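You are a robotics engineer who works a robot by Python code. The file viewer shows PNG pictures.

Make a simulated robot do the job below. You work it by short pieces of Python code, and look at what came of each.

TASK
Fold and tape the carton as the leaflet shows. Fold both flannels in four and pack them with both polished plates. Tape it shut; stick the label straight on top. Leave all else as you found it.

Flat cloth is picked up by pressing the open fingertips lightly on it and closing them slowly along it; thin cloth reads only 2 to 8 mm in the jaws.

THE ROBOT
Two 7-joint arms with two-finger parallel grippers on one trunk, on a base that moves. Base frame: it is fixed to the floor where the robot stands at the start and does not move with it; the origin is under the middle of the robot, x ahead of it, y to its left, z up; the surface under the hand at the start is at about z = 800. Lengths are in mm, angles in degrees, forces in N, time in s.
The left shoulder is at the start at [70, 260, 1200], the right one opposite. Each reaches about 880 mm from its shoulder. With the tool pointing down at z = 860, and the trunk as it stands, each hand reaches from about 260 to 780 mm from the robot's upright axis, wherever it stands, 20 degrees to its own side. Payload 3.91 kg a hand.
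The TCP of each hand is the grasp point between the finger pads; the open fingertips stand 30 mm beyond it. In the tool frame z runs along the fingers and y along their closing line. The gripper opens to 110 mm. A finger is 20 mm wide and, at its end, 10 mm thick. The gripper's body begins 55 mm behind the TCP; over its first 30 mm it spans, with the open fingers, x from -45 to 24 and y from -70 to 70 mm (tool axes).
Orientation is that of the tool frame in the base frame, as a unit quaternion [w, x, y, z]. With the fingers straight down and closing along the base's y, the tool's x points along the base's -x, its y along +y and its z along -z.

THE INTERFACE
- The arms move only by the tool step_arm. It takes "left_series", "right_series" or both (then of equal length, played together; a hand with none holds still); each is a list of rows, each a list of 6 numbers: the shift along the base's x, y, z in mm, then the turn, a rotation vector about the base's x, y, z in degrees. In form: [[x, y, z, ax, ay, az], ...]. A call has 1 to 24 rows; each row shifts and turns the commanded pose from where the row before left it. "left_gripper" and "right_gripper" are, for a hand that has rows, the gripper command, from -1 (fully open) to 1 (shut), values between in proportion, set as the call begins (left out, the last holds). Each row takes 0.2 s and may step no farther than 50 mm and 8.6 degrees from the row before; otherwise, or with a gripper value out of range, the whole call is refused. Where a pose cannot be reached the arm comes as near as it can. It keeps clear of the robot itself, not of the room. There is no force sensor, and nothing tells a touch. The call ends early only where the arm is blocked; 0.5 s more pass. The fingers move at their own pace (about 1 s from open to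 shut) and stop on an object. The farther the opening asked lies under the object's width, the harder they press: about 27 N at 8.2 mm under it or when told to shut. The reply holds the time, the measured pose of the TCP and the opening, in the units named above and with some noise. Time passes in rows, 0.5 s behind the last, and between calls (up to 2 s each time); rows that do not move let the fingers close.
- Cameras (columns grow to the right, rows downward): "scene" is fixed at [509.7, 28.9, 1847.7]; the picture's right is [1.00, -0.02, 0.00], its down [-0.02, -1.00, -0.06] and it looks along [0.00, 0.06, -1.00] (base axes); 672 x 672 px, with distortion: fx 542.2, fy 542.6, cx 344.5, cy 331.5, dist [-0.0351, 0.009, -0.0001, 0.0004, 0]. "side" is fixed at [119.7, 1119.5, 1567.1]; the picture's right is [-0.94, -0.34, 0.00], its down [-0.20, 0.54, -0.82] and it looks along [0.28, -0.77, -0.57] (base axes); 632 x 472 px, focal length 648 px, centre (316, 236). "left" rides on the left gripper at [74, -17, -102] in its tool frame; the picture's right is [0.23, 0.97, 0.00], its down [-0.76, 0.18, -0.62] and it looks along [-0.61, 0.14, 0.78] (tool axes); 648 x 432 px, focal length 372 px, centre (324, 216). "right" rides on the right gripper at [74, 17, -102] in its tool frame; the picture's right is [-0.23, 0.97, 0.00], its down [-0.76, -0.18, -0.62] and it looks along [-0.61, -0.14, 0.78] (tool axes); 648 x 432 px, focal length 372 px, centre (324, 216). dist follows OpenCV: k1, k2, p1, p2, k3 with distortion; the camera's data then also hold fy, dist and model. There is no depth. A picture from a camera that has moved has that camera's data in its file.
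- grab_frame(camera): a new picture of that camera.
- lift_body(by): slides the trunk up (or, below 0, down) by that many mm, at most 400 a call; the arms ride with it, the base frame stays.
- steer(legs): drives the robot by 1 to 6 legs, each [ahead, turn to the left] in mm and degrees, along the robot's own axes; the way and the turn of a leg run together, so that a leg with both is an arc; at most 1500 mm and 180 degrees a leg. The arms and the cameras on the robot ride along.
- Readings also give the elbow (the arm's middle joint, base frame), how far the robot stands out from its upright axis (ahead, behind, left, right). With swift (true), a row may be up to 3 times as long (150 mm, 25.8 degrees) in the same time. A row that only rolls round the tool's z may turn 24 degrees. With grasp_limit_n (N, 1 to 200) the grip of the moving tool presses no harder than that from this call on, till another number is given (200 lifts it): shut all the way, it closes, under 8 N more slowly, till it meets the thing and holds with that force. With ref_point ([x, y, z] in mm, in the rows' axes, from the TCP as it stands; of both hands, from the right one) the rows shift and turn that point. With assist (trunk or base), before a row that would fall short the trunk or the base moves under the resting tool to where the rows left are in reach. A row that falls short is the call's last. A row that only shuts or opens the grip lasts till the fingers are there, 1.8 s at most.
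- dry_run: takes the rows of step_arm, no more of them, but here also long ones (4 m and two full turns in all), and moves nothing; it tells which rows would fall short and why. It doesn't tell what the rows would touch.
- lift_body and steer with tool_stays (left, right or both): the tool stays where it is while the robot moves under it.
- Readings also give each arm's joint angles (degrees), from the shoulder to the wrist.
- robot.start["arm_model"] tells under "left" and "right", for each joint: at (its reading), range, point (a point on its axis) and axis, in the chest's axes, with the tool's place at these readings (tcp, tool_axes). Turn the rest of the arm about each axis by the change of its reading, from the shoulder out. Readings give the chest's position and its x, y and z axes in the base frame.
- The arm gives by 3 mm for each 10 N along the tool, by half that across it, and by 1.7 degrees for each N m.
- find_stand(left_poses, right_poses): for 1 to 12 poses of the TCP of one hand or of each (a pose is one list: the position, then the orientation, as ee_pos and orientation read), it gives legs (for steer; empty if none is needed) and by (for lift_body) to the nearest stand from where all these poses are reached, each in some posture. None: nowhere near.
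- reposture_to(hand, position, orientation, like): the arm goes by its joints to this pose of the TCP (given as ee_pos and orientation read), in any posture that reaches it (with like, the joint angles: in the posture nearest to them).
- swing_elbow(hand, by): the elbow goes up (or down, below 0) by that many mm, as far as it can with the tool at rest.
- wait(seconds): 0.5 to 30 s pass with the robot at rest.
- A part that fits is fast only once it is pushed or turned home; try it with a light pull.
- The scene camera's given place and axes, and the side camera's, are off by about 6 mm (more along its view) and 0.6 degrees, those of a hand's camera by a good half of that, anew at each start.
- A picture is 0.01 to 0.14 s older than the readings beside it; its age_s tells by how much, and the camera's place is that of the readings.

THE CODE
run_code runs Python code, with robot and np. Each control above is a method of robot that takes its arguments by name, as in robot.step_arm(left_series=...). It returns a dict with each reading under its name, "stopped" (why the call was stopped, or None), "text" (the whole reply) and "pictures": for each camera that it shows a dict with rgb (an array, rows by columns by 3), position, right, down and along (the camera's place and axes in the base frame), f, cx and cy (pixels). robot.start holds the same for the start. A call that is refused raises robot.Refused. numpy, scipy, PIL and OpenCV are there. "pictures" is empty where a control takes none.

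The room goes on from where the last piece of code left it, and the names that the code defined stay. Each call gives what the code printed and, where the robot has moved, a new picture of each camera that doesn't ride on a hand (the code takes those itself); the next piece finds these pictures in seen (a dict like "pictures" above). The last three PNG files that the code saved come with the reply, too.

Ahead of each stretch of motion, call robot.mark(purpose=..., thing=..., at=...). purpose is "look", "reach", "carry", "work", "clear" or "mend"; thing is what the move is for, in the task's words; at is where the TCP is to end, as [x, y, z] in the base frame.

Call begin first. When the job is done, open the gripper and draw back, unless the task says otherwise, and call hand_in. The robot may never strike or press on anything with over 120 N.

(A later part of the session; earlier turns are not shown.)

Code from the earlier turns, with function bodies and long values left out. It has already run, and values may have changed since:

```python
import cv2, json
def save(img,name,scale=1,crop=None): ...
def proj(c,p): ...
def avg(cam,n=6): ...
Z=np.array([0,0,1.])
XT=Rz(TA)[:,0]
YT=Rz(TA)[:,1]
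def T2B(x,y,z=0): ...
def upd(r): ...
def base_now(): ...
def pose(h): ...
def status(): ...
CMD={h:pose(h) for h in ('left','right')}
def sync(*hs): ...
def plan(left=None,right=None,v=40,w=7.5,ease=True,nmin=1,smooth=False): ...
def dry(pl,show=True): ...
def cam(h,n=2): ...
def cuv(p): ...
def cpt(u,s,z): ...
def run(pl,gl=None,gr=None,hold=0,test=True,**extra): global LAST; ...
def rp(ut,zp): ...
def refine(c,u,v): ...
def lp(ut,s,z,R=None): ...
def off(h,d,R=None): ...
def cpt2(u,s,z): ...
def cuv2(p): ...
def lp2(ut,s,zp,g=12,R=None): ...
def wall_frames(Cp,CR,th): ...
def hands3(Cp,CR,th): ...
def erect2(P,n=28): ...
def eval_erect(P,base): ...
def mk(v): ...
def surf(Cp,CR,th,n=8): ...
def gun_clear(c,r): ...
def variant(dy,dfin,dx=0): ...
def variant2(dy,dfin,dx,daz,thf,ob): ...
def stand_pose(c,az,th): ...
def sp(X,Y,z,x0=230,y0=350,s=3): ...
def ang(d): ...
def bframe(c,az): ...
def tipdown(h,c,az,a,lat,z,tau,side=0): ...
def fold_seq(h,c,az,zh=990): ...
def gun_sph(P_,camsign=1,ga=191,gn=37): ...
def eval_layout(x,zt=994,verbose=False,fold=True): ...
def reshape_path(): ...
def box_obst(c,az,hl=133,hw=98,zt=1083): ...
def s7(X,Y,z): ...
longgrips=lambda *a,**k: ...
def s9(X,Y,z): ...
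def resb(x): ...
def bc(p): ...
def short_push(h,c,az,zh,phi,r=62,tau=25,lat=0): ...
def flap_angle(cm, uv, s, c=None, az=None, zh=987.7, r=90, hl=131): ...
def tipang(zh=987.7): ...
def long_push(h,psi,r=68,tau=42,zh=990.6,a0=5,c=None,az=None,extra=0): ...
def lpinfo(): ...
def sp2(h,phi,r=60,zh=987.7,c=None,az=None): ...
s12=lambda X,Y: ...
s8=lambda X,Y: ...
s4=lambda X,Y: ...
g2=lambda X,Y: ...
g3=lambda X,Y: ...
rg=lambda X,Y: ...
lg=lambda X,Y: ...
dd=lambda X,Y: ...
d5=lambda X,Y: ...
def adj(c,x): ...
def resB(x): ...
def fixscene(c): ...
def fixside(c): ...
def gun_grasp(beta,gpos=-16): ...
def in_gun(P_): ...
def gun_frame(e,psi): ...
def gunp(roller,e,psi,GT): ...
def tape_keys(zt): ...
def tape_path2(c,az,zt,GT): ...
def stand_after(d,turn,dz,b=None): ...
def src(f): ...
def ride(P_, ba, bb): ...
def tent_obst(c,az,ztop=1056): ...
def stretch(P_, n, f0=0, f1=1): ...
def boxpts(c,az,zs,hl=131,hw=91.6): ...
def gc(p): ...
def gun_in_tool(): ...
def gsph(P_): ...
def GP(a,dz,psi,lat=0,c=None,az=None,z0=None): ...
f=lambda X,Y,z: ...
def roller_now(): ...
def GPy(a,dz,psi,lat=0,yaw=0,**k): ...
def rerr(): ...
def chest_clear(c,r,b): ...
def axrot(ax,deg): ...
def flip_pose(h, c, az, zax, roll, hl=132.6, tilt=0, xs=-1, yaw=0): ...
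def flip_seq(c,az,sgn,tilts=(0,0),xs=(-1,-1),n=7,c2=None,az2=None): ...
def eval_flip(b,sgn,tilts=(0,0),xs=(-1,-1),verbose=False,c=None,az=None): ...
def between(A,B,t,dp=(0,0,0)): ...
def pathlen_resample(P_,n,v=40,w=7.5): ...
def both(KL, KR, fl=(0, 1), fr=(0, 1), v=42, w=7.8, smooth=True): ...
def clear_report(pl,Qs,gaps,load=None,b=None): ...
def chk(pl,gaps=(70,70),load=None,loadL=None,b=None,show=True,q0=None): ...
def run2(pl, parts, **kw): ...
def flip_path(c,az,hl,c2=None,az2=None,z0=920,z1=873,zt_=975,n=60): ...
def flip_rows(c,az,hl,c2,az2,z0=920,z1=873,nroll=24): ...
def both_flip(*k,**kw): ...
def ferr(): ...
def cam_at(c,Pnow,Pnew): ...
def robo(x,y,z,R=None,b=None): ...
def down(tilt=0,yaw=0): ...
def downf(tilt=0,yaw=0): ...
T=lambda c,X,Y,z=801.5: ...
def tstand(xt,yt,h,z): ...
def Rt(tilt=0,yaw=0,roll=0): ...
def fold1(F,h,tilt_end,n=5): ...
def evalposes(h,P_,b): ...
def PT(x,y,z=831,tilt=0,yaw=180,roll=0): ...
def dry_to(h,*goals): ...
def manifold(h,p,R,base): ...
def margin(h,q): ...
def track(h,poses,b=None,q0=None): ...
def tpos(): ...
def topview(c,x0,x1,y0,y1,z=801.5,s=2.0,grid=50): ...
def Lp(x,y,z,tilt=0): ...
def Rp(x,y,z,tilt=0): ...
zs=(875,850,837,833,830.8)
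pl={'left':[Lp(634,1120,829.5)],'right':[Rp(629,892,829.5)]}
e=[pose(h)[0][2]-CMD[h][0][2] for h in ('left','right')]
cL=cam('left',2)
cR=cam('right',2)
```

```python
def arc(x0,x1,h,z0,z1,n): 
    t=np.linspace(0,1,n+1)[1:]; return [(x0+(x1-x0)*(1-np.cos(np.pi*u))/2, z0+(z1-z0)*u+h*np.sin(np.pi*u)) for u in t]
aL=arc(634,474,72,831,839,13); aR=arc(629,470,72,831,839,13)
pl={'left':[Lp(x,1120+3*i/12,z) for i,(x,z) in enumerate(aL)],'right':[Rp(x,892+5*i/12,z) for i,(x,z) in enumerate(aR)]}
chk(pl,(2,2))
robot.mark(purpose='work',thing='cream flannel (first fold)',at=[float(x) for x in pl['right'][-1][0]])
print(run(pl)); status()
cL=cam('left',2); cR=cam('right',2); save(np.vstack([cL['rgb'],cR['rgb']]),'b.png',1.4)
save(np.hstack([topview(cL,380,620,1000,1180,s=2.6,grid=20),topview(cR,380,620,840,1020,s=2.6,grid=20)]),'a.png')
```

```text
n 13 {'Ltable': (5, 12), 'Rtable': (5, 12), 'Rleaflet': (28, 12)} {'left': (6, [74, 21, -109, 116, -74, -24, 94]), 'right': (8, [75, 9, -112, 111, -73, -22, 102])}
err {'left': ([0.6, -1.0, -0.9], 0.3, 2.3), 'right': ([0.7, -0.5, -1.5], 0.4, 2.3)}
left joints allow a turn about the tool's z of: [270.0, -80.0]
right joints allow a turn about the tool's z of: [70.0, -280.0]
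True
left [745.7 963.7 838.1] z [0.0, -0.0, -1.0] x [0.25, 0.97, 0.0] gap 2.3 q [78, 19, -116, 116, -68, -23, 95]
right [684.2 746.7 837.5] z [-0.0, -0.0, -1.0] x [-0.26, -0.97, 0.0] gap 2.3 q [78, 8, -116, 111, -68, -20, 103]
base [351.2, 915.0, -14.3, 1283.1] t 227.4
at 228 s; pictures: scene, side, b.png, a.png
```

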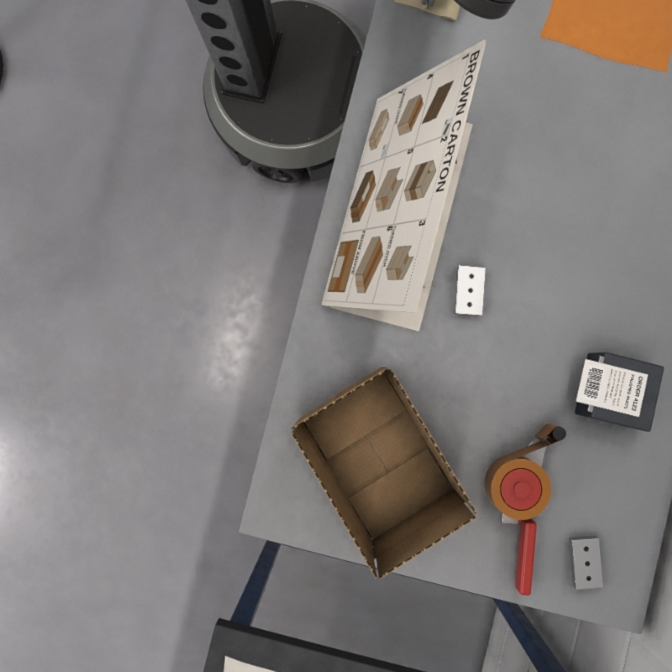

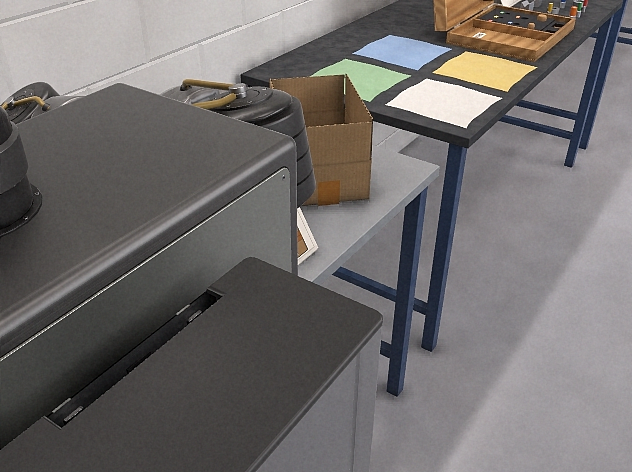

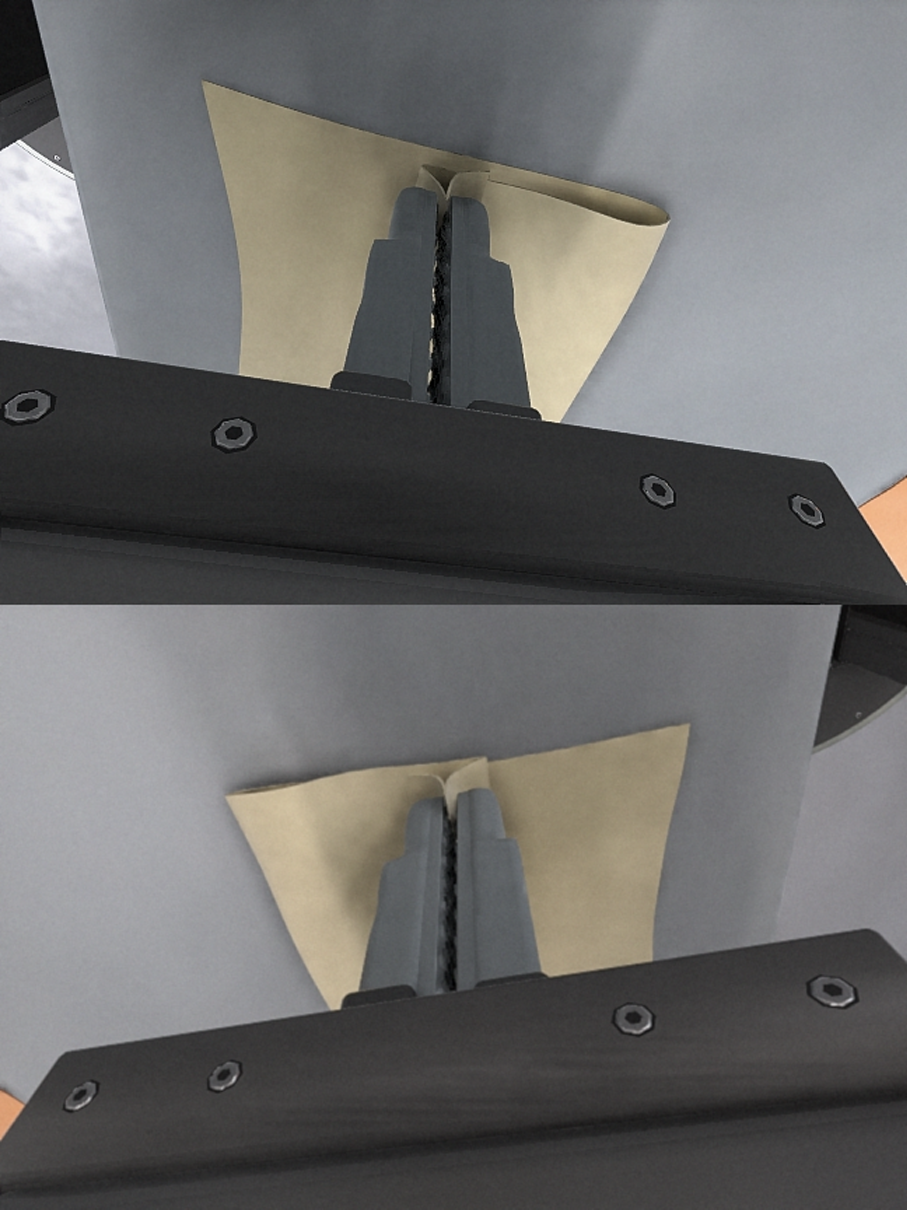

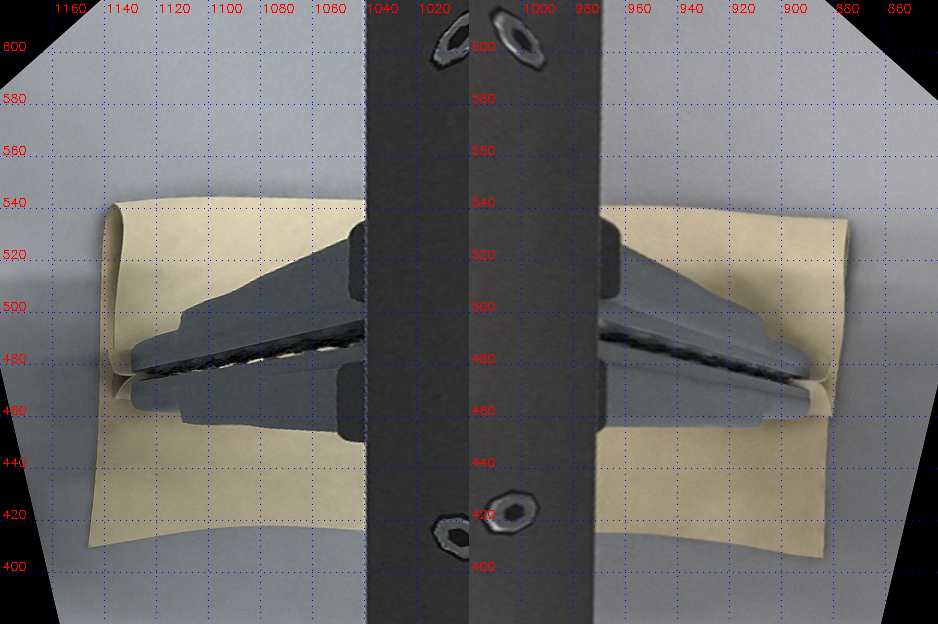

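```python
def tipP(h,x,y,ztip,tilt,yaw=None,roll=0):
    R=Rt(tilt,(-90 if h=='left' else 90) if yaw is None else yaw,roll); return (T2B(x,y,ztip)-30*R[:,2],R)
for tl in (45,55,65,75):
    zt_=max(825,809+70*np.sin(np.radians(tl))-85*np.cos(np.radians(tl)))
    pl=plan(left=[tipP('left',468,1123,822,tl*0.4),tipP('left',460,1123,zt_,tl)],right=[tipP('right',464,897,822,tl*0.4),tipP('right',456,897,zt_,tl)],v=30,w=7)
    print(tl,round(zt_)); Qs=chk(pl,(2,2)); print(dry(pl,False)['text'][:200])
```

```text
45 825
n 8 {'ikerrl': (-58, 7), 'ikerrr': (-52, 7), 'pair': (2, 4), 'Ltable': (-3, 7), 'Rtable': (7, 0), 'Rleaflet': (42, 0), 'Rchest': (55, 5)} {'left': (0, [78, -7, -147, 124, -84, -67, 152]), 'right': (0, [84, -22, -147, 127, -84, -54, 172])}
left hand would fall short: row 6, 7, 8 (row 6: joint 3, 5 at its end (1 is at the shoulder); short by 6.0 mm and 7.0 degrees; another posture of the arm reaches the last pose; with assist the robot l
55 825
n 9 {'ikerrl': (-55, 6), 'ikerrr': (-83, 8), 'pair': (2, 4), 'Ltable': (-4, 6), 'Rtable': (-5, 8), 'Rleaflet': (42, 0), 'Rchest': (59, 4)} {'left': (0, [47, 24, -116, 127, -45, -115, 67]), 'right': (0, [79, -22, -147, 114, -84, -56, 157])}
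left hand would fall short: row 6, 7, 8, 9 (row 6: joint 3, 5 at its end (1 is at the shoulder); short by 5.0 mm and 7.0 degrees; another posture of the arm reaches the last pose; with assist the robo
65 837
n 11 {'ikerrl': (-69, 7), 'ikerrr': (-110, 10), 'pair': (2, 4), 'Ltable': (-7, 7), 'Rtable': (6, 0), 'Rleaflet': (42, 0), 'Rchest': (57, 5)} {'left': (0, [65, 9, -147, 124, -16, -115, 71]), 'right': (0, [86, -22, -147, 122, -84, -55, 172])}
left hand would fall short: row 6, 7, 8, 9, 10, 11 (row 6: joint 3, 5 at its end (1 is at the shoulder); short by 5.0 mm and 7.0 degrees; another posture of the arm reaches the last pose; with assist 
75 855
n 12 {'ikerrl': (-77, 7), 'ikerrr': (-158, 11), 'pair': (2, 4), 'Ltable': (-5, 7), 'Rtable': (-3, 11), 'Rleaflet': (42, 0), 'Rchest': (59, 4)} {'left': (0, [66, 8, -147, 121, -21, -115, 75]), 'right': (0, [76, -22, -147, 103, -84, -64, 150])}
left hand would fall short: row 6, 7, 8, 9, 10, 11, 12 (row 6: joint 3, 5 at its end (1 is at the shoulder); short by 5.0 mm and 7.0 degrees; another posture of the arm reaches the last pose; with ass
at 228 s; pictures: scene, side
```

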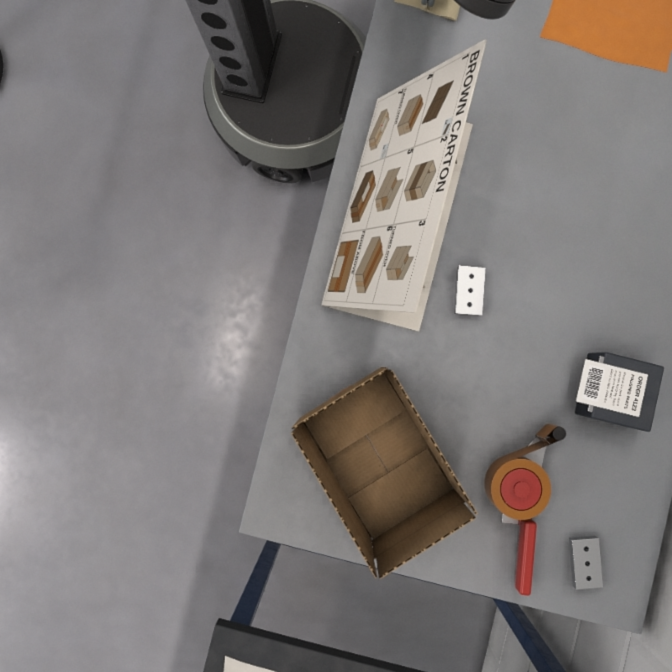

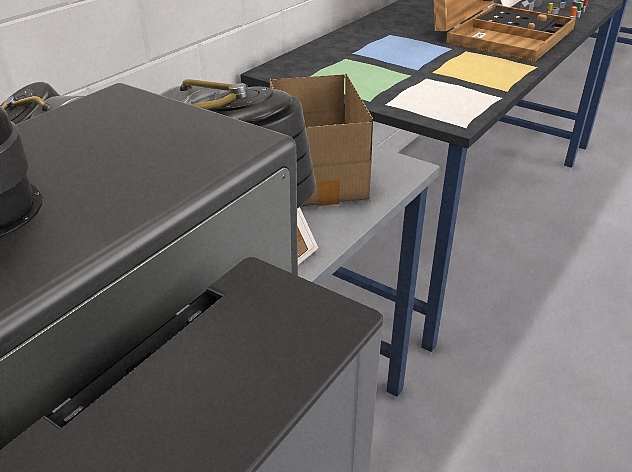

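```python
b=base_now()
for d,dz in [(0,70),(0,140),(-80,0),(-80,140),(-150,0),(-150,70),(-220,0)]:
    bb=stand_after(d,0,dz); q0={h:track(h,[CMD[h]]*4,bb)[0][-1] for h in CMD}
    for tl in (60,72):
        zt_=max(825,811+70*np.sin(np.radians(tl))-85*np.cos(np.radians(tl)))
        pl=plan(left=[tipP('left',468,1123,824,tl*0.4),tipP('left',460,1123,zt_,tl)],right=[tipP('right',464,897,824,tl*0.4),tipP('right',456,897,zt_,tl)],v=30,w=7)
        print(d,dz,tl,end=' '); Qs=chk(pl,(2,2),b=bb,q0=q0)
        if tl==72: print('    end',[evalposes(h,[pl[h][-1]],bb) for h in pl],[ (lambda q:q[margin(h,q).argmax()].round().tolist() if len(q) else None)(manifold(h,*pl[h][-1],bb)[0]) for h in pl])
```

```text
0 70 60 n 10 {'ikerrl': (-34, 6), 'ikerrr': (-109, 9), 'pair': (-11, 5), 'Ltable': (-2, 6), 'Rtable': (-24, 9), 'Rleaflet': (58, 2)} {'left': (0, [48, 14, -131, 110, -48, -115, 87]), 'right': (0, [56, -22, -147, 82, -84, -69, 141])}
0 70 72 n 12 {'ikerrl': (-36, 11), 'ikerrr': (-116, 9), 'pair': (-10, 5), 'Ltable': (5, 6), 'Rtable': (-21, 9), 'Rleaflet': (42, 10)} {'left': (0, [56, 6, -147, 107, -28, -115, 83]), 'right': (0, [54, -3, -147, 102, -15, -115, 71])}
    end [[17], [20]] [[-23.0, 14.0, -51.0, 106.0, 52.0, -5.0, -89.0], [-20.0, 7.0, -59.0, 100.0, 60.0, -4.0, -92.0]]
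0 140 60 n 10 {'Ltable': (6, 0), 'Rtable': (6, 0)} {'left': (0, [48, 4, -147, 95, -38, -106, 95]), 'right': (5, [37, 1, -125, 84, -71, -110, 107])}
0 140 72 n 12 {'ikerrl': (-12, 11), 'ikerrr': (-4, 11), 'Ltable': (6, 0), 'Rtable': (6, 0)} {'left': (0, [45, 3, -147, 90, -39, -115, 97]), 'right': (0, [44, -4, -147, 86, -27, -115, 84])}
    end [[23], [19]] [[-19.0, 13.0, -54.0, 89.0, 53.0, 1.0, -76.0], [-14.0, 6.0, -64.0, 81.0, 63.0, 0.0, -76.0]]
-80 0 60 n 10 {'ikerrl': (-32, 7), 'ikerrr': (-66, 9), 'pair': (-4, 6), 'Ltable': (5, 7), 'Rtable': (6, 0)} {'left': (0, [45, 24, -99, 117, -75, -110, 82]), 'right': (0, [80, -22, -147, 105, -84, -57, 152])}
-80 0 72 n 12 {'ikerrl': (-50, 8), 'ikerrr': (-110, 11), 'pair': (-2, 6), 'Ltable': (6, 0), 'Rtable': (6, 0)} {'left': (0, [69, 8, -147, 117, -20, -115, 74]), 'right': (0, [79, -22, -147, 99, -84, -62, 148])}
    end [[13], [16]] [[-18.0, 9.0, -42.0, 117.0, 45.0, -20.0, -99.0], [-12.0, 4.0, -55.0, 111.0, 59.0, -18.0, -104.0]]
-80 140 60 n 10 {'ikerrl': (-6, 7), 'Ltable': (6, 0), 'Rtable': (6, 0)} {'left': (0, [53, -2, -147, 85, -65, -93, 122]), 'right': (4, [53, -3, -143, 85, -34, -93, 87])}
-80 140 72 n 12 {'ikerrl': (-3, 7), 'Ltable': (6, 0), 'Rtable': (6, 0)} {'left': (0, [49, 2, -143, 83, -57, -108, 111]), 'right': (2, [50, -5, -145, 81, -35, -105, 90])}
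    end [[26], [22]] [[-8.0, 13.0, -55.0, 84.0, 52.0, -6.0, -72.0], [-4.0, 5.0, -64.0, 76.0, 61.0, -7.0, -72.0]]
-150 0 60 n 10 {'ikerrr': (-44, 9), 'pair': (16, 9), 'Ltable': (6, 0), 'Rtable': (6, 0)} {'left': (10, [62, 17, -116, 109, -73, -96, 98]), 'right': (0, [80, -22, -147, 97, -84, -57, 148])}
-150 0 72 n 12 {'ikerrr': (-83, 11), 'pair': (0, 11), 'Ltable': (6, 0), 'Rtable': (6, 0)} {'left': (0, [55, 18, -111, 107, -78, -113, 98]), 'right': (0, [77, -22, -147, 88, -84, -63, 144])}
    end [[17], [18]] [[-4.0, 13.0, -47.0, 110.0, 49.0, -27.0, -92.0], [-0.0, 5.0, -56.0, 104.0, 60.0, -25.0, -97.0]]
-150 70 60 n 10 {'Ltable': (6, 0), 'Rtable': (6, 0)} {'left': (0, [69, 4, -147, 98, -38, -88, 95]), 'right': (15, [62, 2, -132, 92, -50, -89, 92])}
-150 70 72 n 12 {'Ltable': (6, 0), 'Rtable': (6, 0)} {'left': (0, [65, 4, -147, 96, -38, -102, 95]), 'right': (12, [58, 1, -132, 89, -53, -103, 95])}
    end [[27], [24]] [[-3.0, 13.0, -50.0, 95.0, 47.0, -18.0, -80.0], [0.0, 6.0, -57.0, 89.0, 56.0, -18.0, -83.0]]
-220 0 60 n 10 {'Ltable': (6, 0), 'Rtable': (6, 0)} {'left': (3, [80, 12, -144, 103, -13, -80, 65]), 'right': (21, [72, 4, -126, 95, -55, -81, 91])}
-220 0 72 n 12 {'Ltable': (6, 0), 'Rtable': (6, 0)} {'left': (0, [79, 6, -147, 101, -30, -93, 87]), 'right': (19, [68, 4, -125, 94, -60, -96, 95])}
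    end [[30], [24]] [[6.0, 13.0, -47.0, 100.0, 44.0, -31.0, -84.0], [10.0, 5.0, -56.0, 94.0, 56.0, -30.0, -88.0]]
at 228 s; pictures: none, as the robot has not moved
```

```python
robot.mark(purpose='work',thing='cream flannel (first fold)',at=[float(x) for x in tipP('right',456,897,836,62)[0]])
pl=plan(left=[tipP('left',470,1123,824,14)],right=[tipP('right',466,897,824,14)],v=12,w=7)
if run(pl):
    C_=dict(CMD); r=upd(robot.lift_body(by=140,tool_stays='both')); sync(); status(); print([np.round(CMD[h][0]-C_[h][0],1) for h in CMD])
    cL=cam('left',2); cR=cam('right',2); save(np.vstack([cL['rgb'],cR['rgb']]),'b.png',1.4)
    for tl in (55,62,68):
        zt_=max(826,811+70*np.sin(np.radians(tl))-85*np.cos(np.radians(tl)))
        pl=plan(left=[tipP('left',460,1123,zt_,tl)],right=[tipP('right',456,897,zt_,tl)],v=30,w=7); print(tl,dry(pl,False)['text'][:150])
```

```text
err {'left': ([1.2, -0.3, -0.4], 0.2, 2.3), 'right': ([0.4, -0.1, -1.3], 0.2, 2.3)}
left joints allow a turn about the tool's z of: [290.0, -50.0]
right joints allow a turn about the tool's z of: [50.0, -300.0]
left [735.1 967.  851.8] z [0.23, -0.06, -0.97] x [0.25, 0.97, 0.0] gap 2.3 q [64, 15, -128, 103, -48, -48, 82]
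right [672.7 749.8 851.9] z [0.23, -0.06, -0.97] x [-0.25, -0.97, 0.0] gap 2.3 q [66, 2, -132, 98, -52, -44, 97]
base [351.3, 915.3, -14.3, 1423.8] t 231.7
[array([ 0.8, -0.5, -1.3]), array([ 0. , -0.3, -1.2])]
55 every row is in reach
62 every row is in reach
68 every row is in reach
at 232 s; pictures: scene, side, b.png
```

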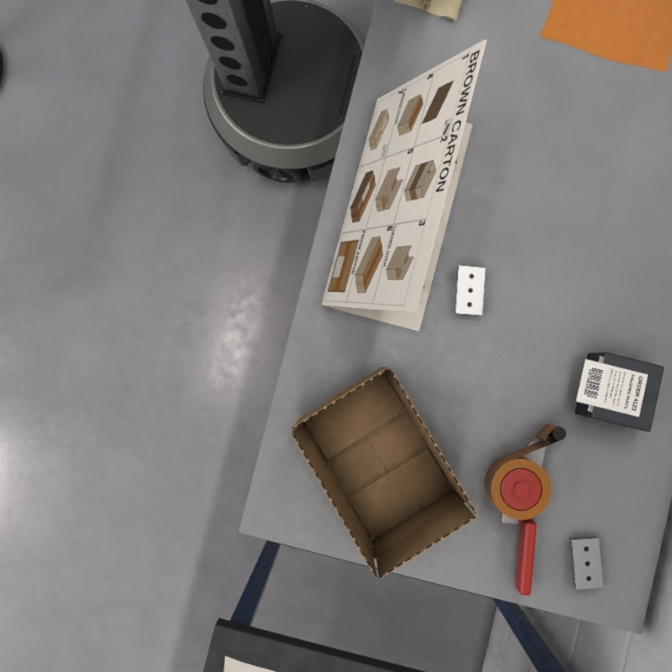

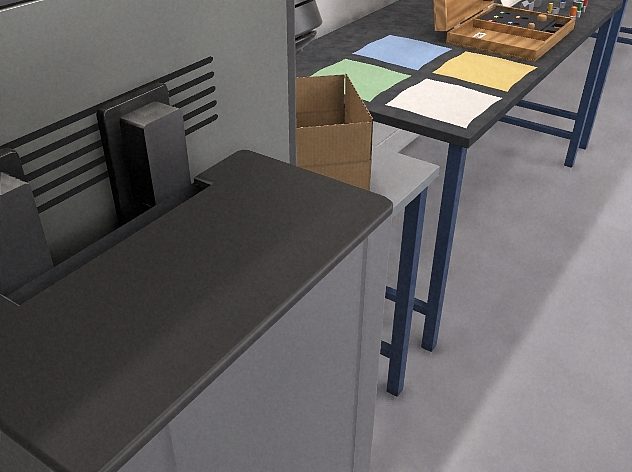

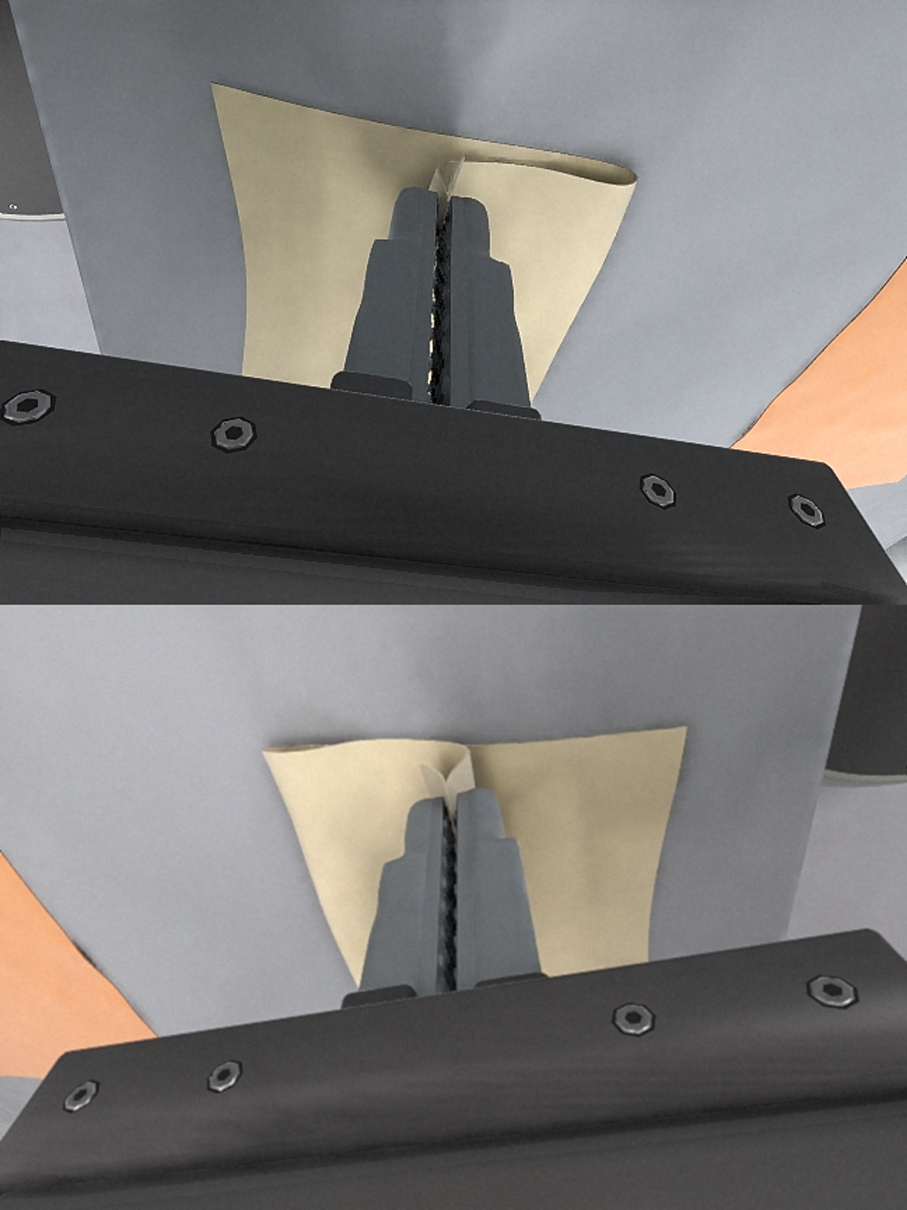

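```python
status()
pl=plan(left=[tipP('left',465,1123,829,40),tipP('left',459,1123,838,64)],right=[tipP('right',461,897,829,40),tipP('right',455,897,838,64)],v=30,w=7)
Qs=chk(pl,(2,2))
robot.mark(purpose='work',thing='cream flannel (first fold)',at=[float(x) for x in pl['right'][-1][0]])
print(run(pl)); status()
cL=cam('left',2); cR=cam('right',2); save(np.vstack([cL['rgb'],cR['rgb']]),'b.png',1.4)
```

```text
left [735.1 967.  851.8] z [0.23, -0.06, -0.97] x [0.25, 0.97, 0.0] gap 2.3 q [64, 15, -128, 103, -48, -48, 82]
right [672.7 749.8 851.9] z [0.23, -0.06, -0.97] x [-0.25, -0.97, 0.0] gap 2.3 q [66, 2, -132, 98, -52, -44, 97]
base [351.3, 915.3, -14.3, 1423.8] t 231.7
n 9 {'Ltable': (17, 0), 'Rtable': (17, 0)} {'left': (0, [47, 4, -147, 94, -38, -110, 95]), 'right': (0, [36, 2, -125, 84, -69, -115, 105])}
err {'left': ([-0.1, 0.2, 0.5], 0.3, 2.3), 'right': ([-0.3, 0.3, 0.4], 0.4, 2.3)}
left joints allow a turn about the tool's z of: [60.0, -70.0]
right joints allow a turn about the tool's z of: [90.0, -60.0]
True
left [704.5 975.6 851.7] z [0.87, -0.23, -0.44] x [0.26, 0.97, -0.0] gap 2.3 q [47, 4, -146, 94, -41, -111, 97]
right [642.7 758.2 851.6] z [0.87, -0.23, -0.44] x [-0.26, -0.97, -0.01] gap 2.3 q [37, 2, -126, 84, -66, -115, 104]
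base [351.6, 915.1, -14.3, 1423.8] t 234.0
at 234 s; pictures: scene, side, b.png
```

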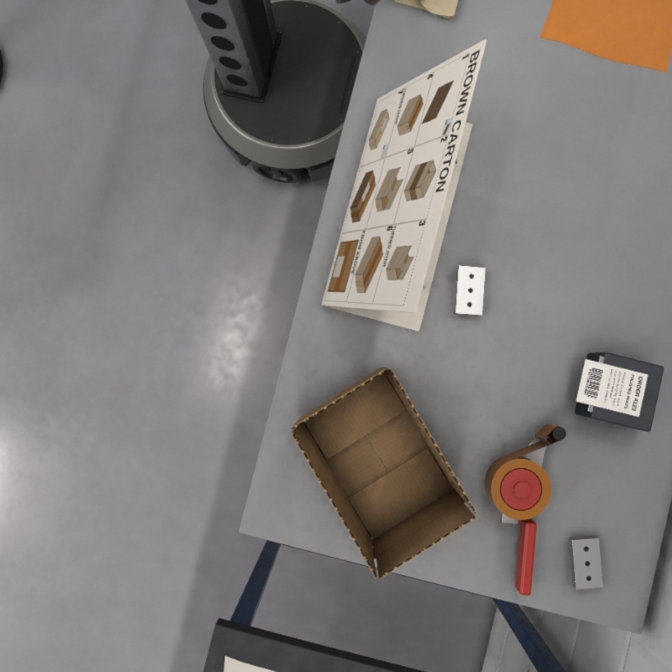

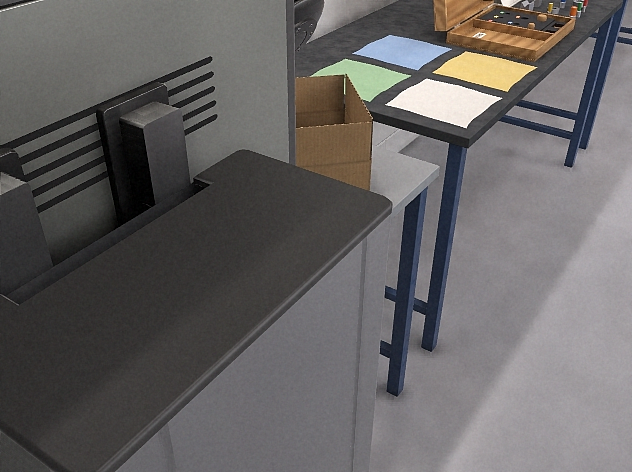

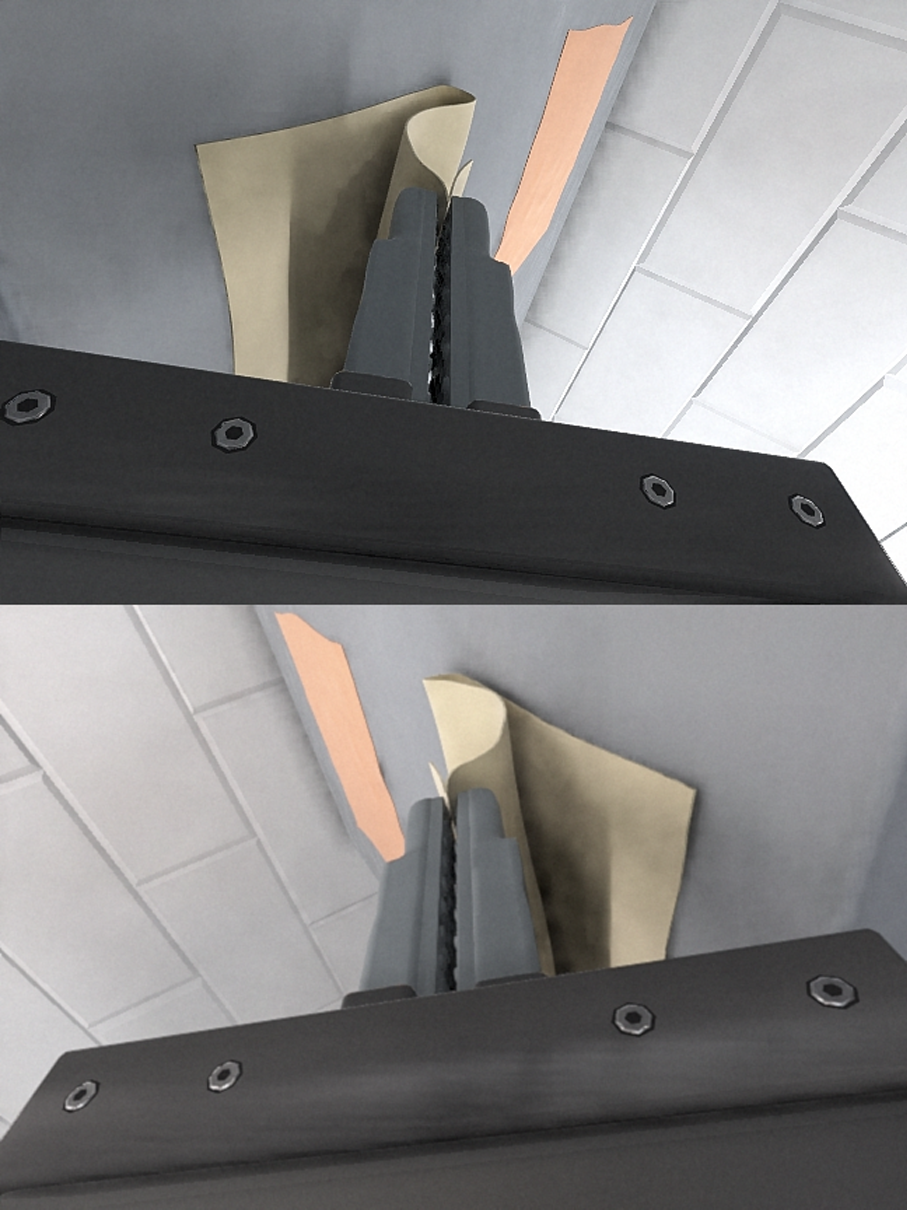

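```python
robot.mark(purpose='clear',thing='cream flannel',at=[float(x) for x in tipP('right',425,897,845,55)[0]])
run({h:[CMD[h]] for h in CMD},gl=36,gr=36,test=False,grasp_limit_n=200)
cL=cam('left',2); cR=cam('right',2); im1=np.vstack([cL['rgb'],cR['rgb']])
save(im1,'b.png',1.4)
```

```text
err {'left': ([-0.2, 0.3, 0.4], 0.2, 36.3), 'right': ([-0.4, 0.5, 0.3], 0.4, 36.3)}
left joints allow a turn about the tool's z of: [60.0, -70.0]
right joints allow a turn about the tool's z of: [90.0, -60.0]
at 235 s; pictures: scene, side, b.png
```

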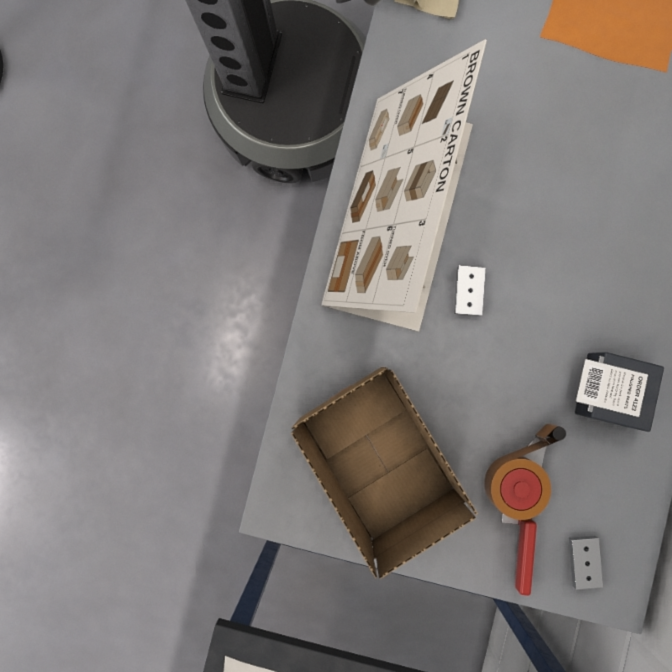

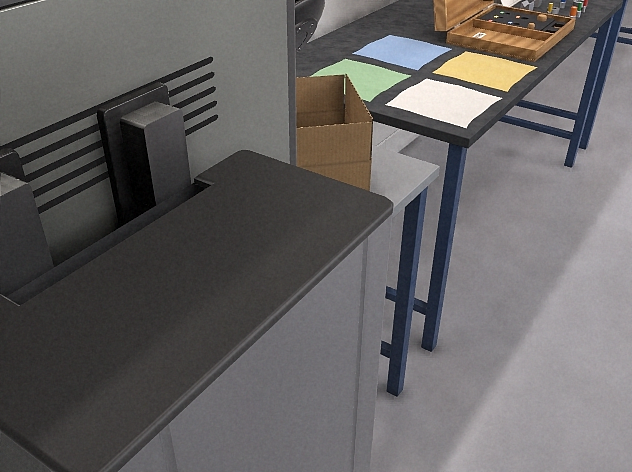

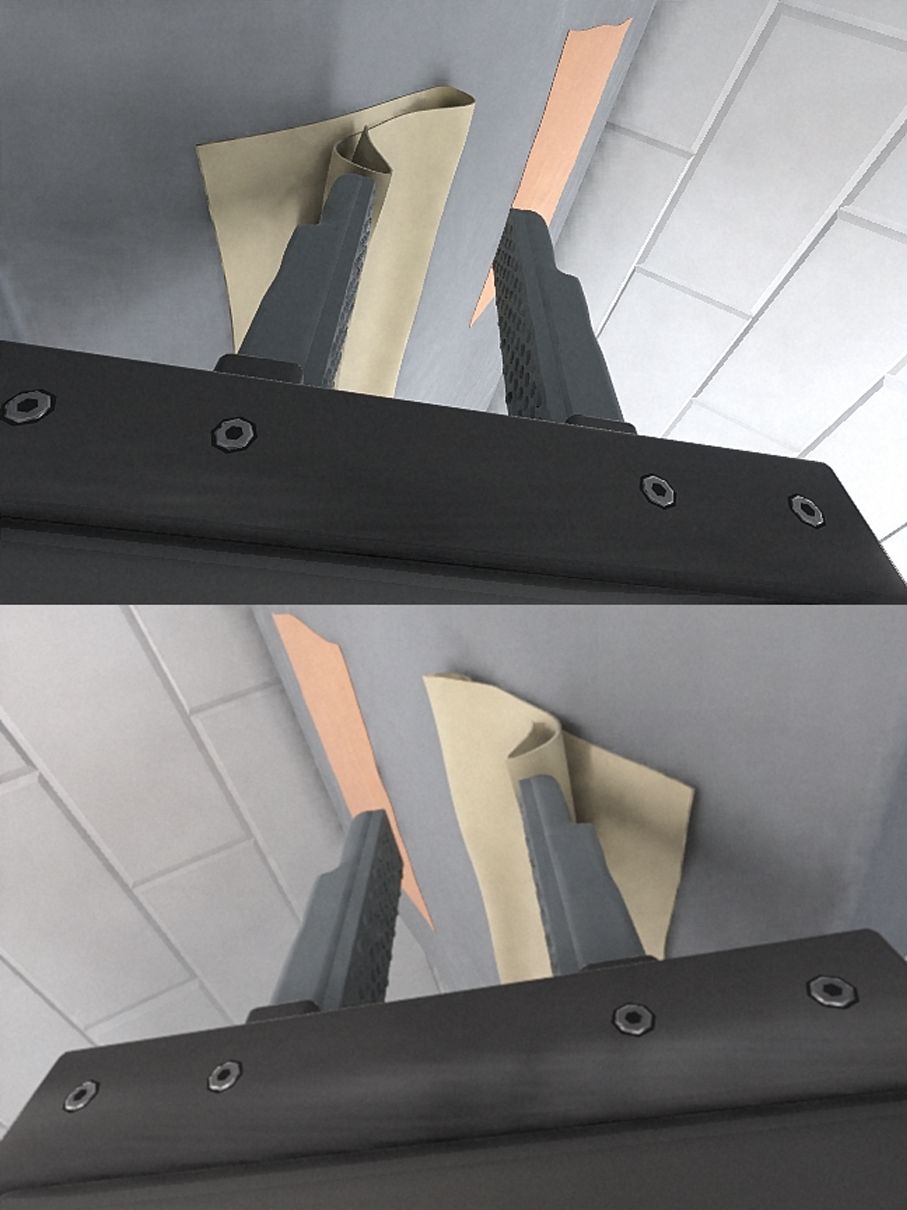

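```python
pl=plan(left=[tipP('left',445,1123,839,58),tipP('left',440,1120,850,30),tipP('left',455,1116,850,8)],right=[tipP('right',441,897,839,58),tipP('right',436,900,850,30),tipP('right',451,904,850,8)],v=30,w=7.5)
Qs=chk(pl,(36,36))
print(run(pl)); status()
cL=cam('left',2); cR=cam('right',2); save(np.vstack([cL['rgb'],cR['rgb']]),'b.png',1.4)
save(np.hstack([topview(cL,380,620,1000,1180,s=2.6,grid=20),topview(cR,380,620,840,1020,s=2.6,grid=20)]),'a.png')
```

```text
n 9 {'Ltable': (11, 0), 'Rtable': (11, 0)} {'left': (0, [40, 23, -82, 103, -84, -55, 73]), 'right': (0, [-1, -8, -13, 98, -82, -100, 5])}
err {'left': ([0.2, -0.2, 0.7], 0.3, 36.3), 'right': ([-0.8, -0.1, 0.3], 0.2, 36.3)}
left joints allow a turn about the tool's z of: [270.0, -100.0]
right joints allow a turn about the tool's z of: [260.0, -170.0]
True
left [721.1 963.6 880.4] z [0.13, -0.04, -0.99] x [0.25, 0.97, -0.0] gap 36.3 q [46, 23, -92, 105, -78, -51, 76]
right [662.1 759.8 880. ] z [0.13, -0.04, -0.99] x [-0.26, -0.97, 0.0] gap 36.3 q [-1, -7, -15, 99, -78, -99, 2]
base [350.9, 914.9, -14.3, 1423.1] t 237.4
at 237 s; pictures: scene, side, b.png, a.png
```

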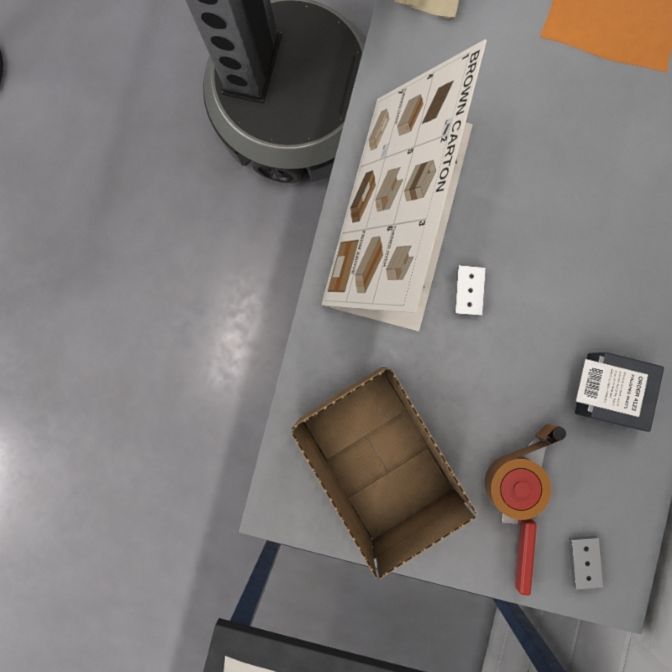

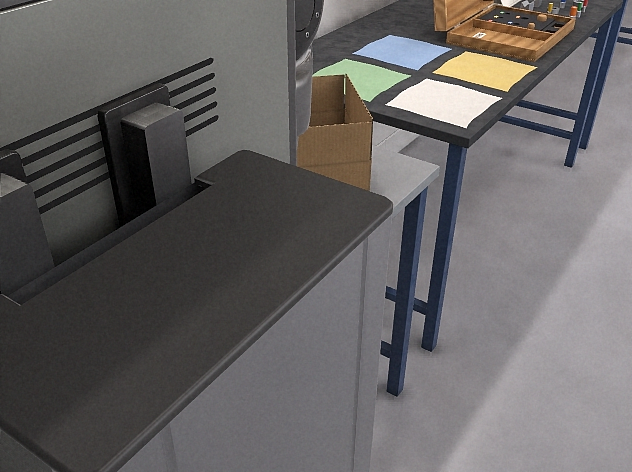

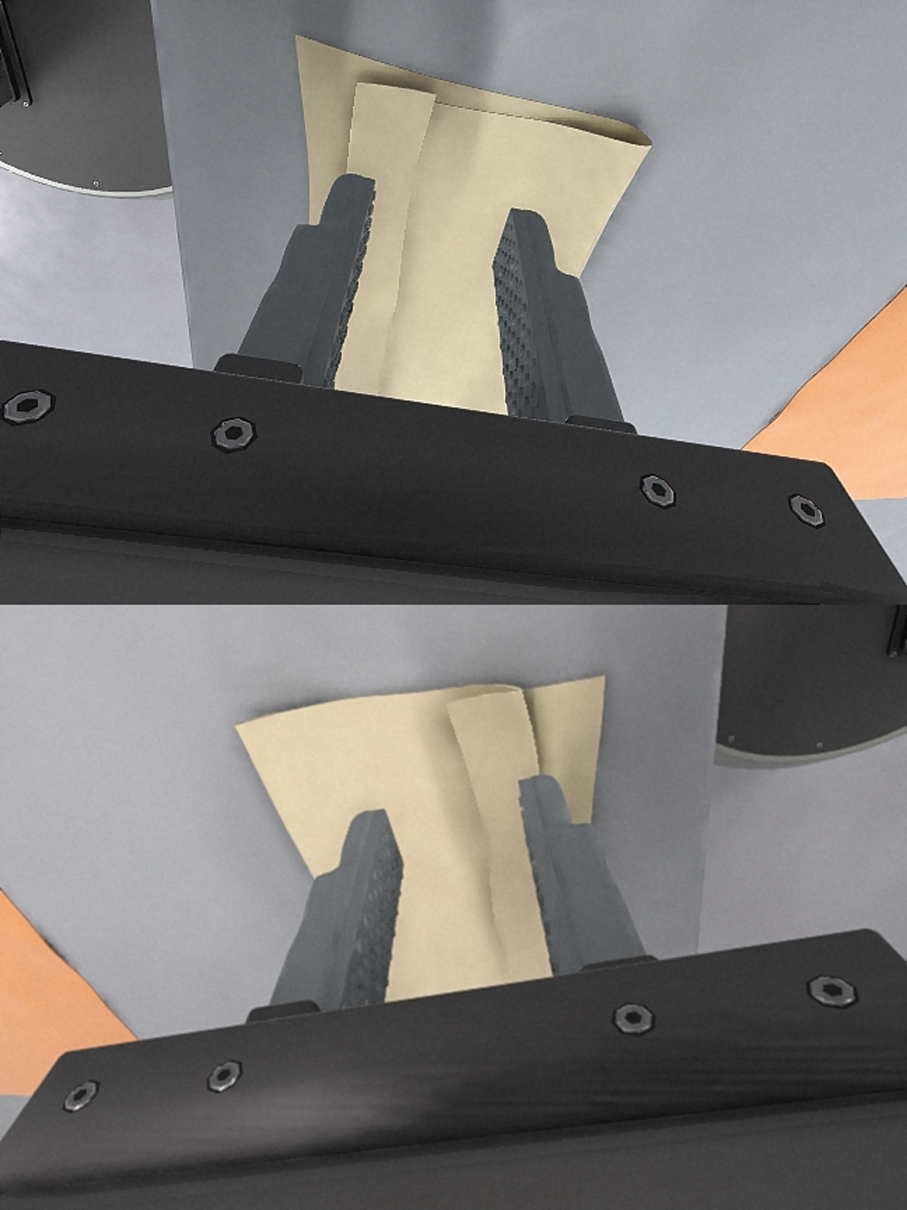

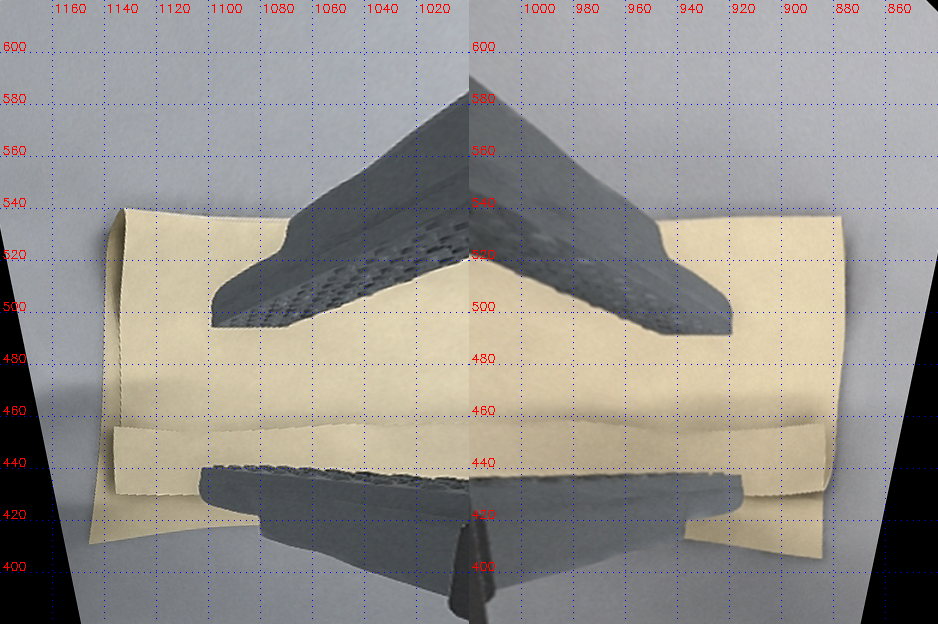

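```python
s=fixscene(avg('scene',8)); save(s,'a.png',10,(390,0,470,30))
GAP=60
def flick(h,y,x0):
    # path of the far pad's lower edge, relative to the hem's free edge x0
    return [tipP(h,x0+dx-GAP/2,y,z,0) for dx,z in [(14,822),(10,808),(8,804.8),(-3,805),(-10,811),(-20,817),(-34,819),(-46,823)]]
pl={'left':flick('left',1080,455),'right':flick('right',938,456)}
pl={h:[between(CMD[h],pl[h][0],0.5,(0,0,3))]+pl[h] for h in pl}
Qs=chk(pl,(GAP,GAP)); dry(pl)
```

```text
n 9 {'pair': (32, 8), 'Ltable': (1, 4), 'Rtable': (1, 4)} {'left': (5, [42, 17, -95, 102, -79, -49, 83]), 'right': (2, [-6, -7, -22, 96, -71, -99, 2])}
every row is in reach
at 237 s; pictures: scene, side, a.png
```

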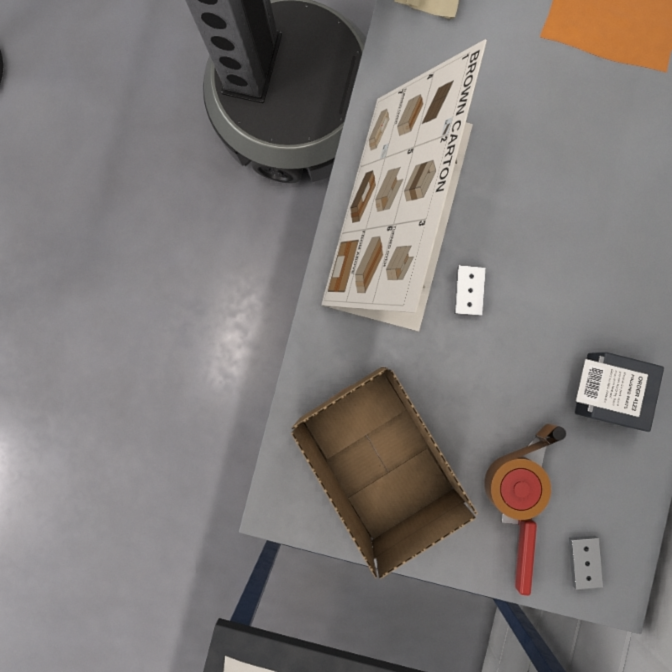

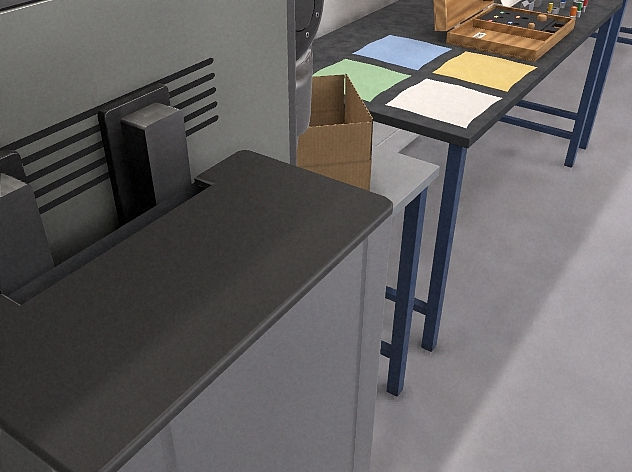

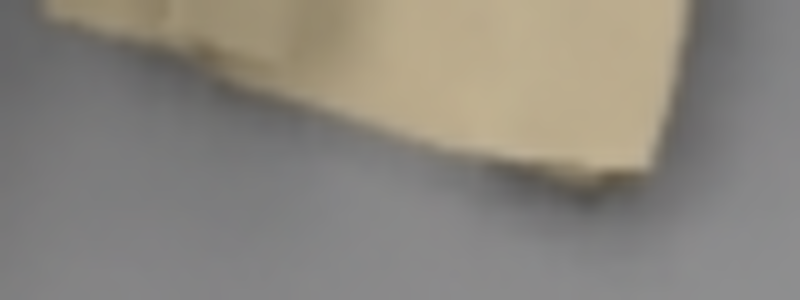

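```python
robot.mark(purpose='mend',thing='cream flannel (turned-back hem)',at=[float(x) for x in pl['right'][-1][0]])
print(run({h:pl[h][:4] for h in pl},gl=GAP,gr=GAP))
cL=cam('left',2); cR=cam('right',2); save(np.vstack([cL['rgb'],cR['rgb']]),'a.png',1.4)
```

```text
err {'left': ([0.3, -0.2, 0.1], 0.2, 60.2), 'right': ([0.3, -0.2, 0.3], 0.2, 60.2)}
left joints allow a turn about the tool's z of: [260.0, -110.0]
right joints allow a turn about the tool's z of: [290.0, -190.0]
True
at 239 s; pictures: scene, side, a.png
```

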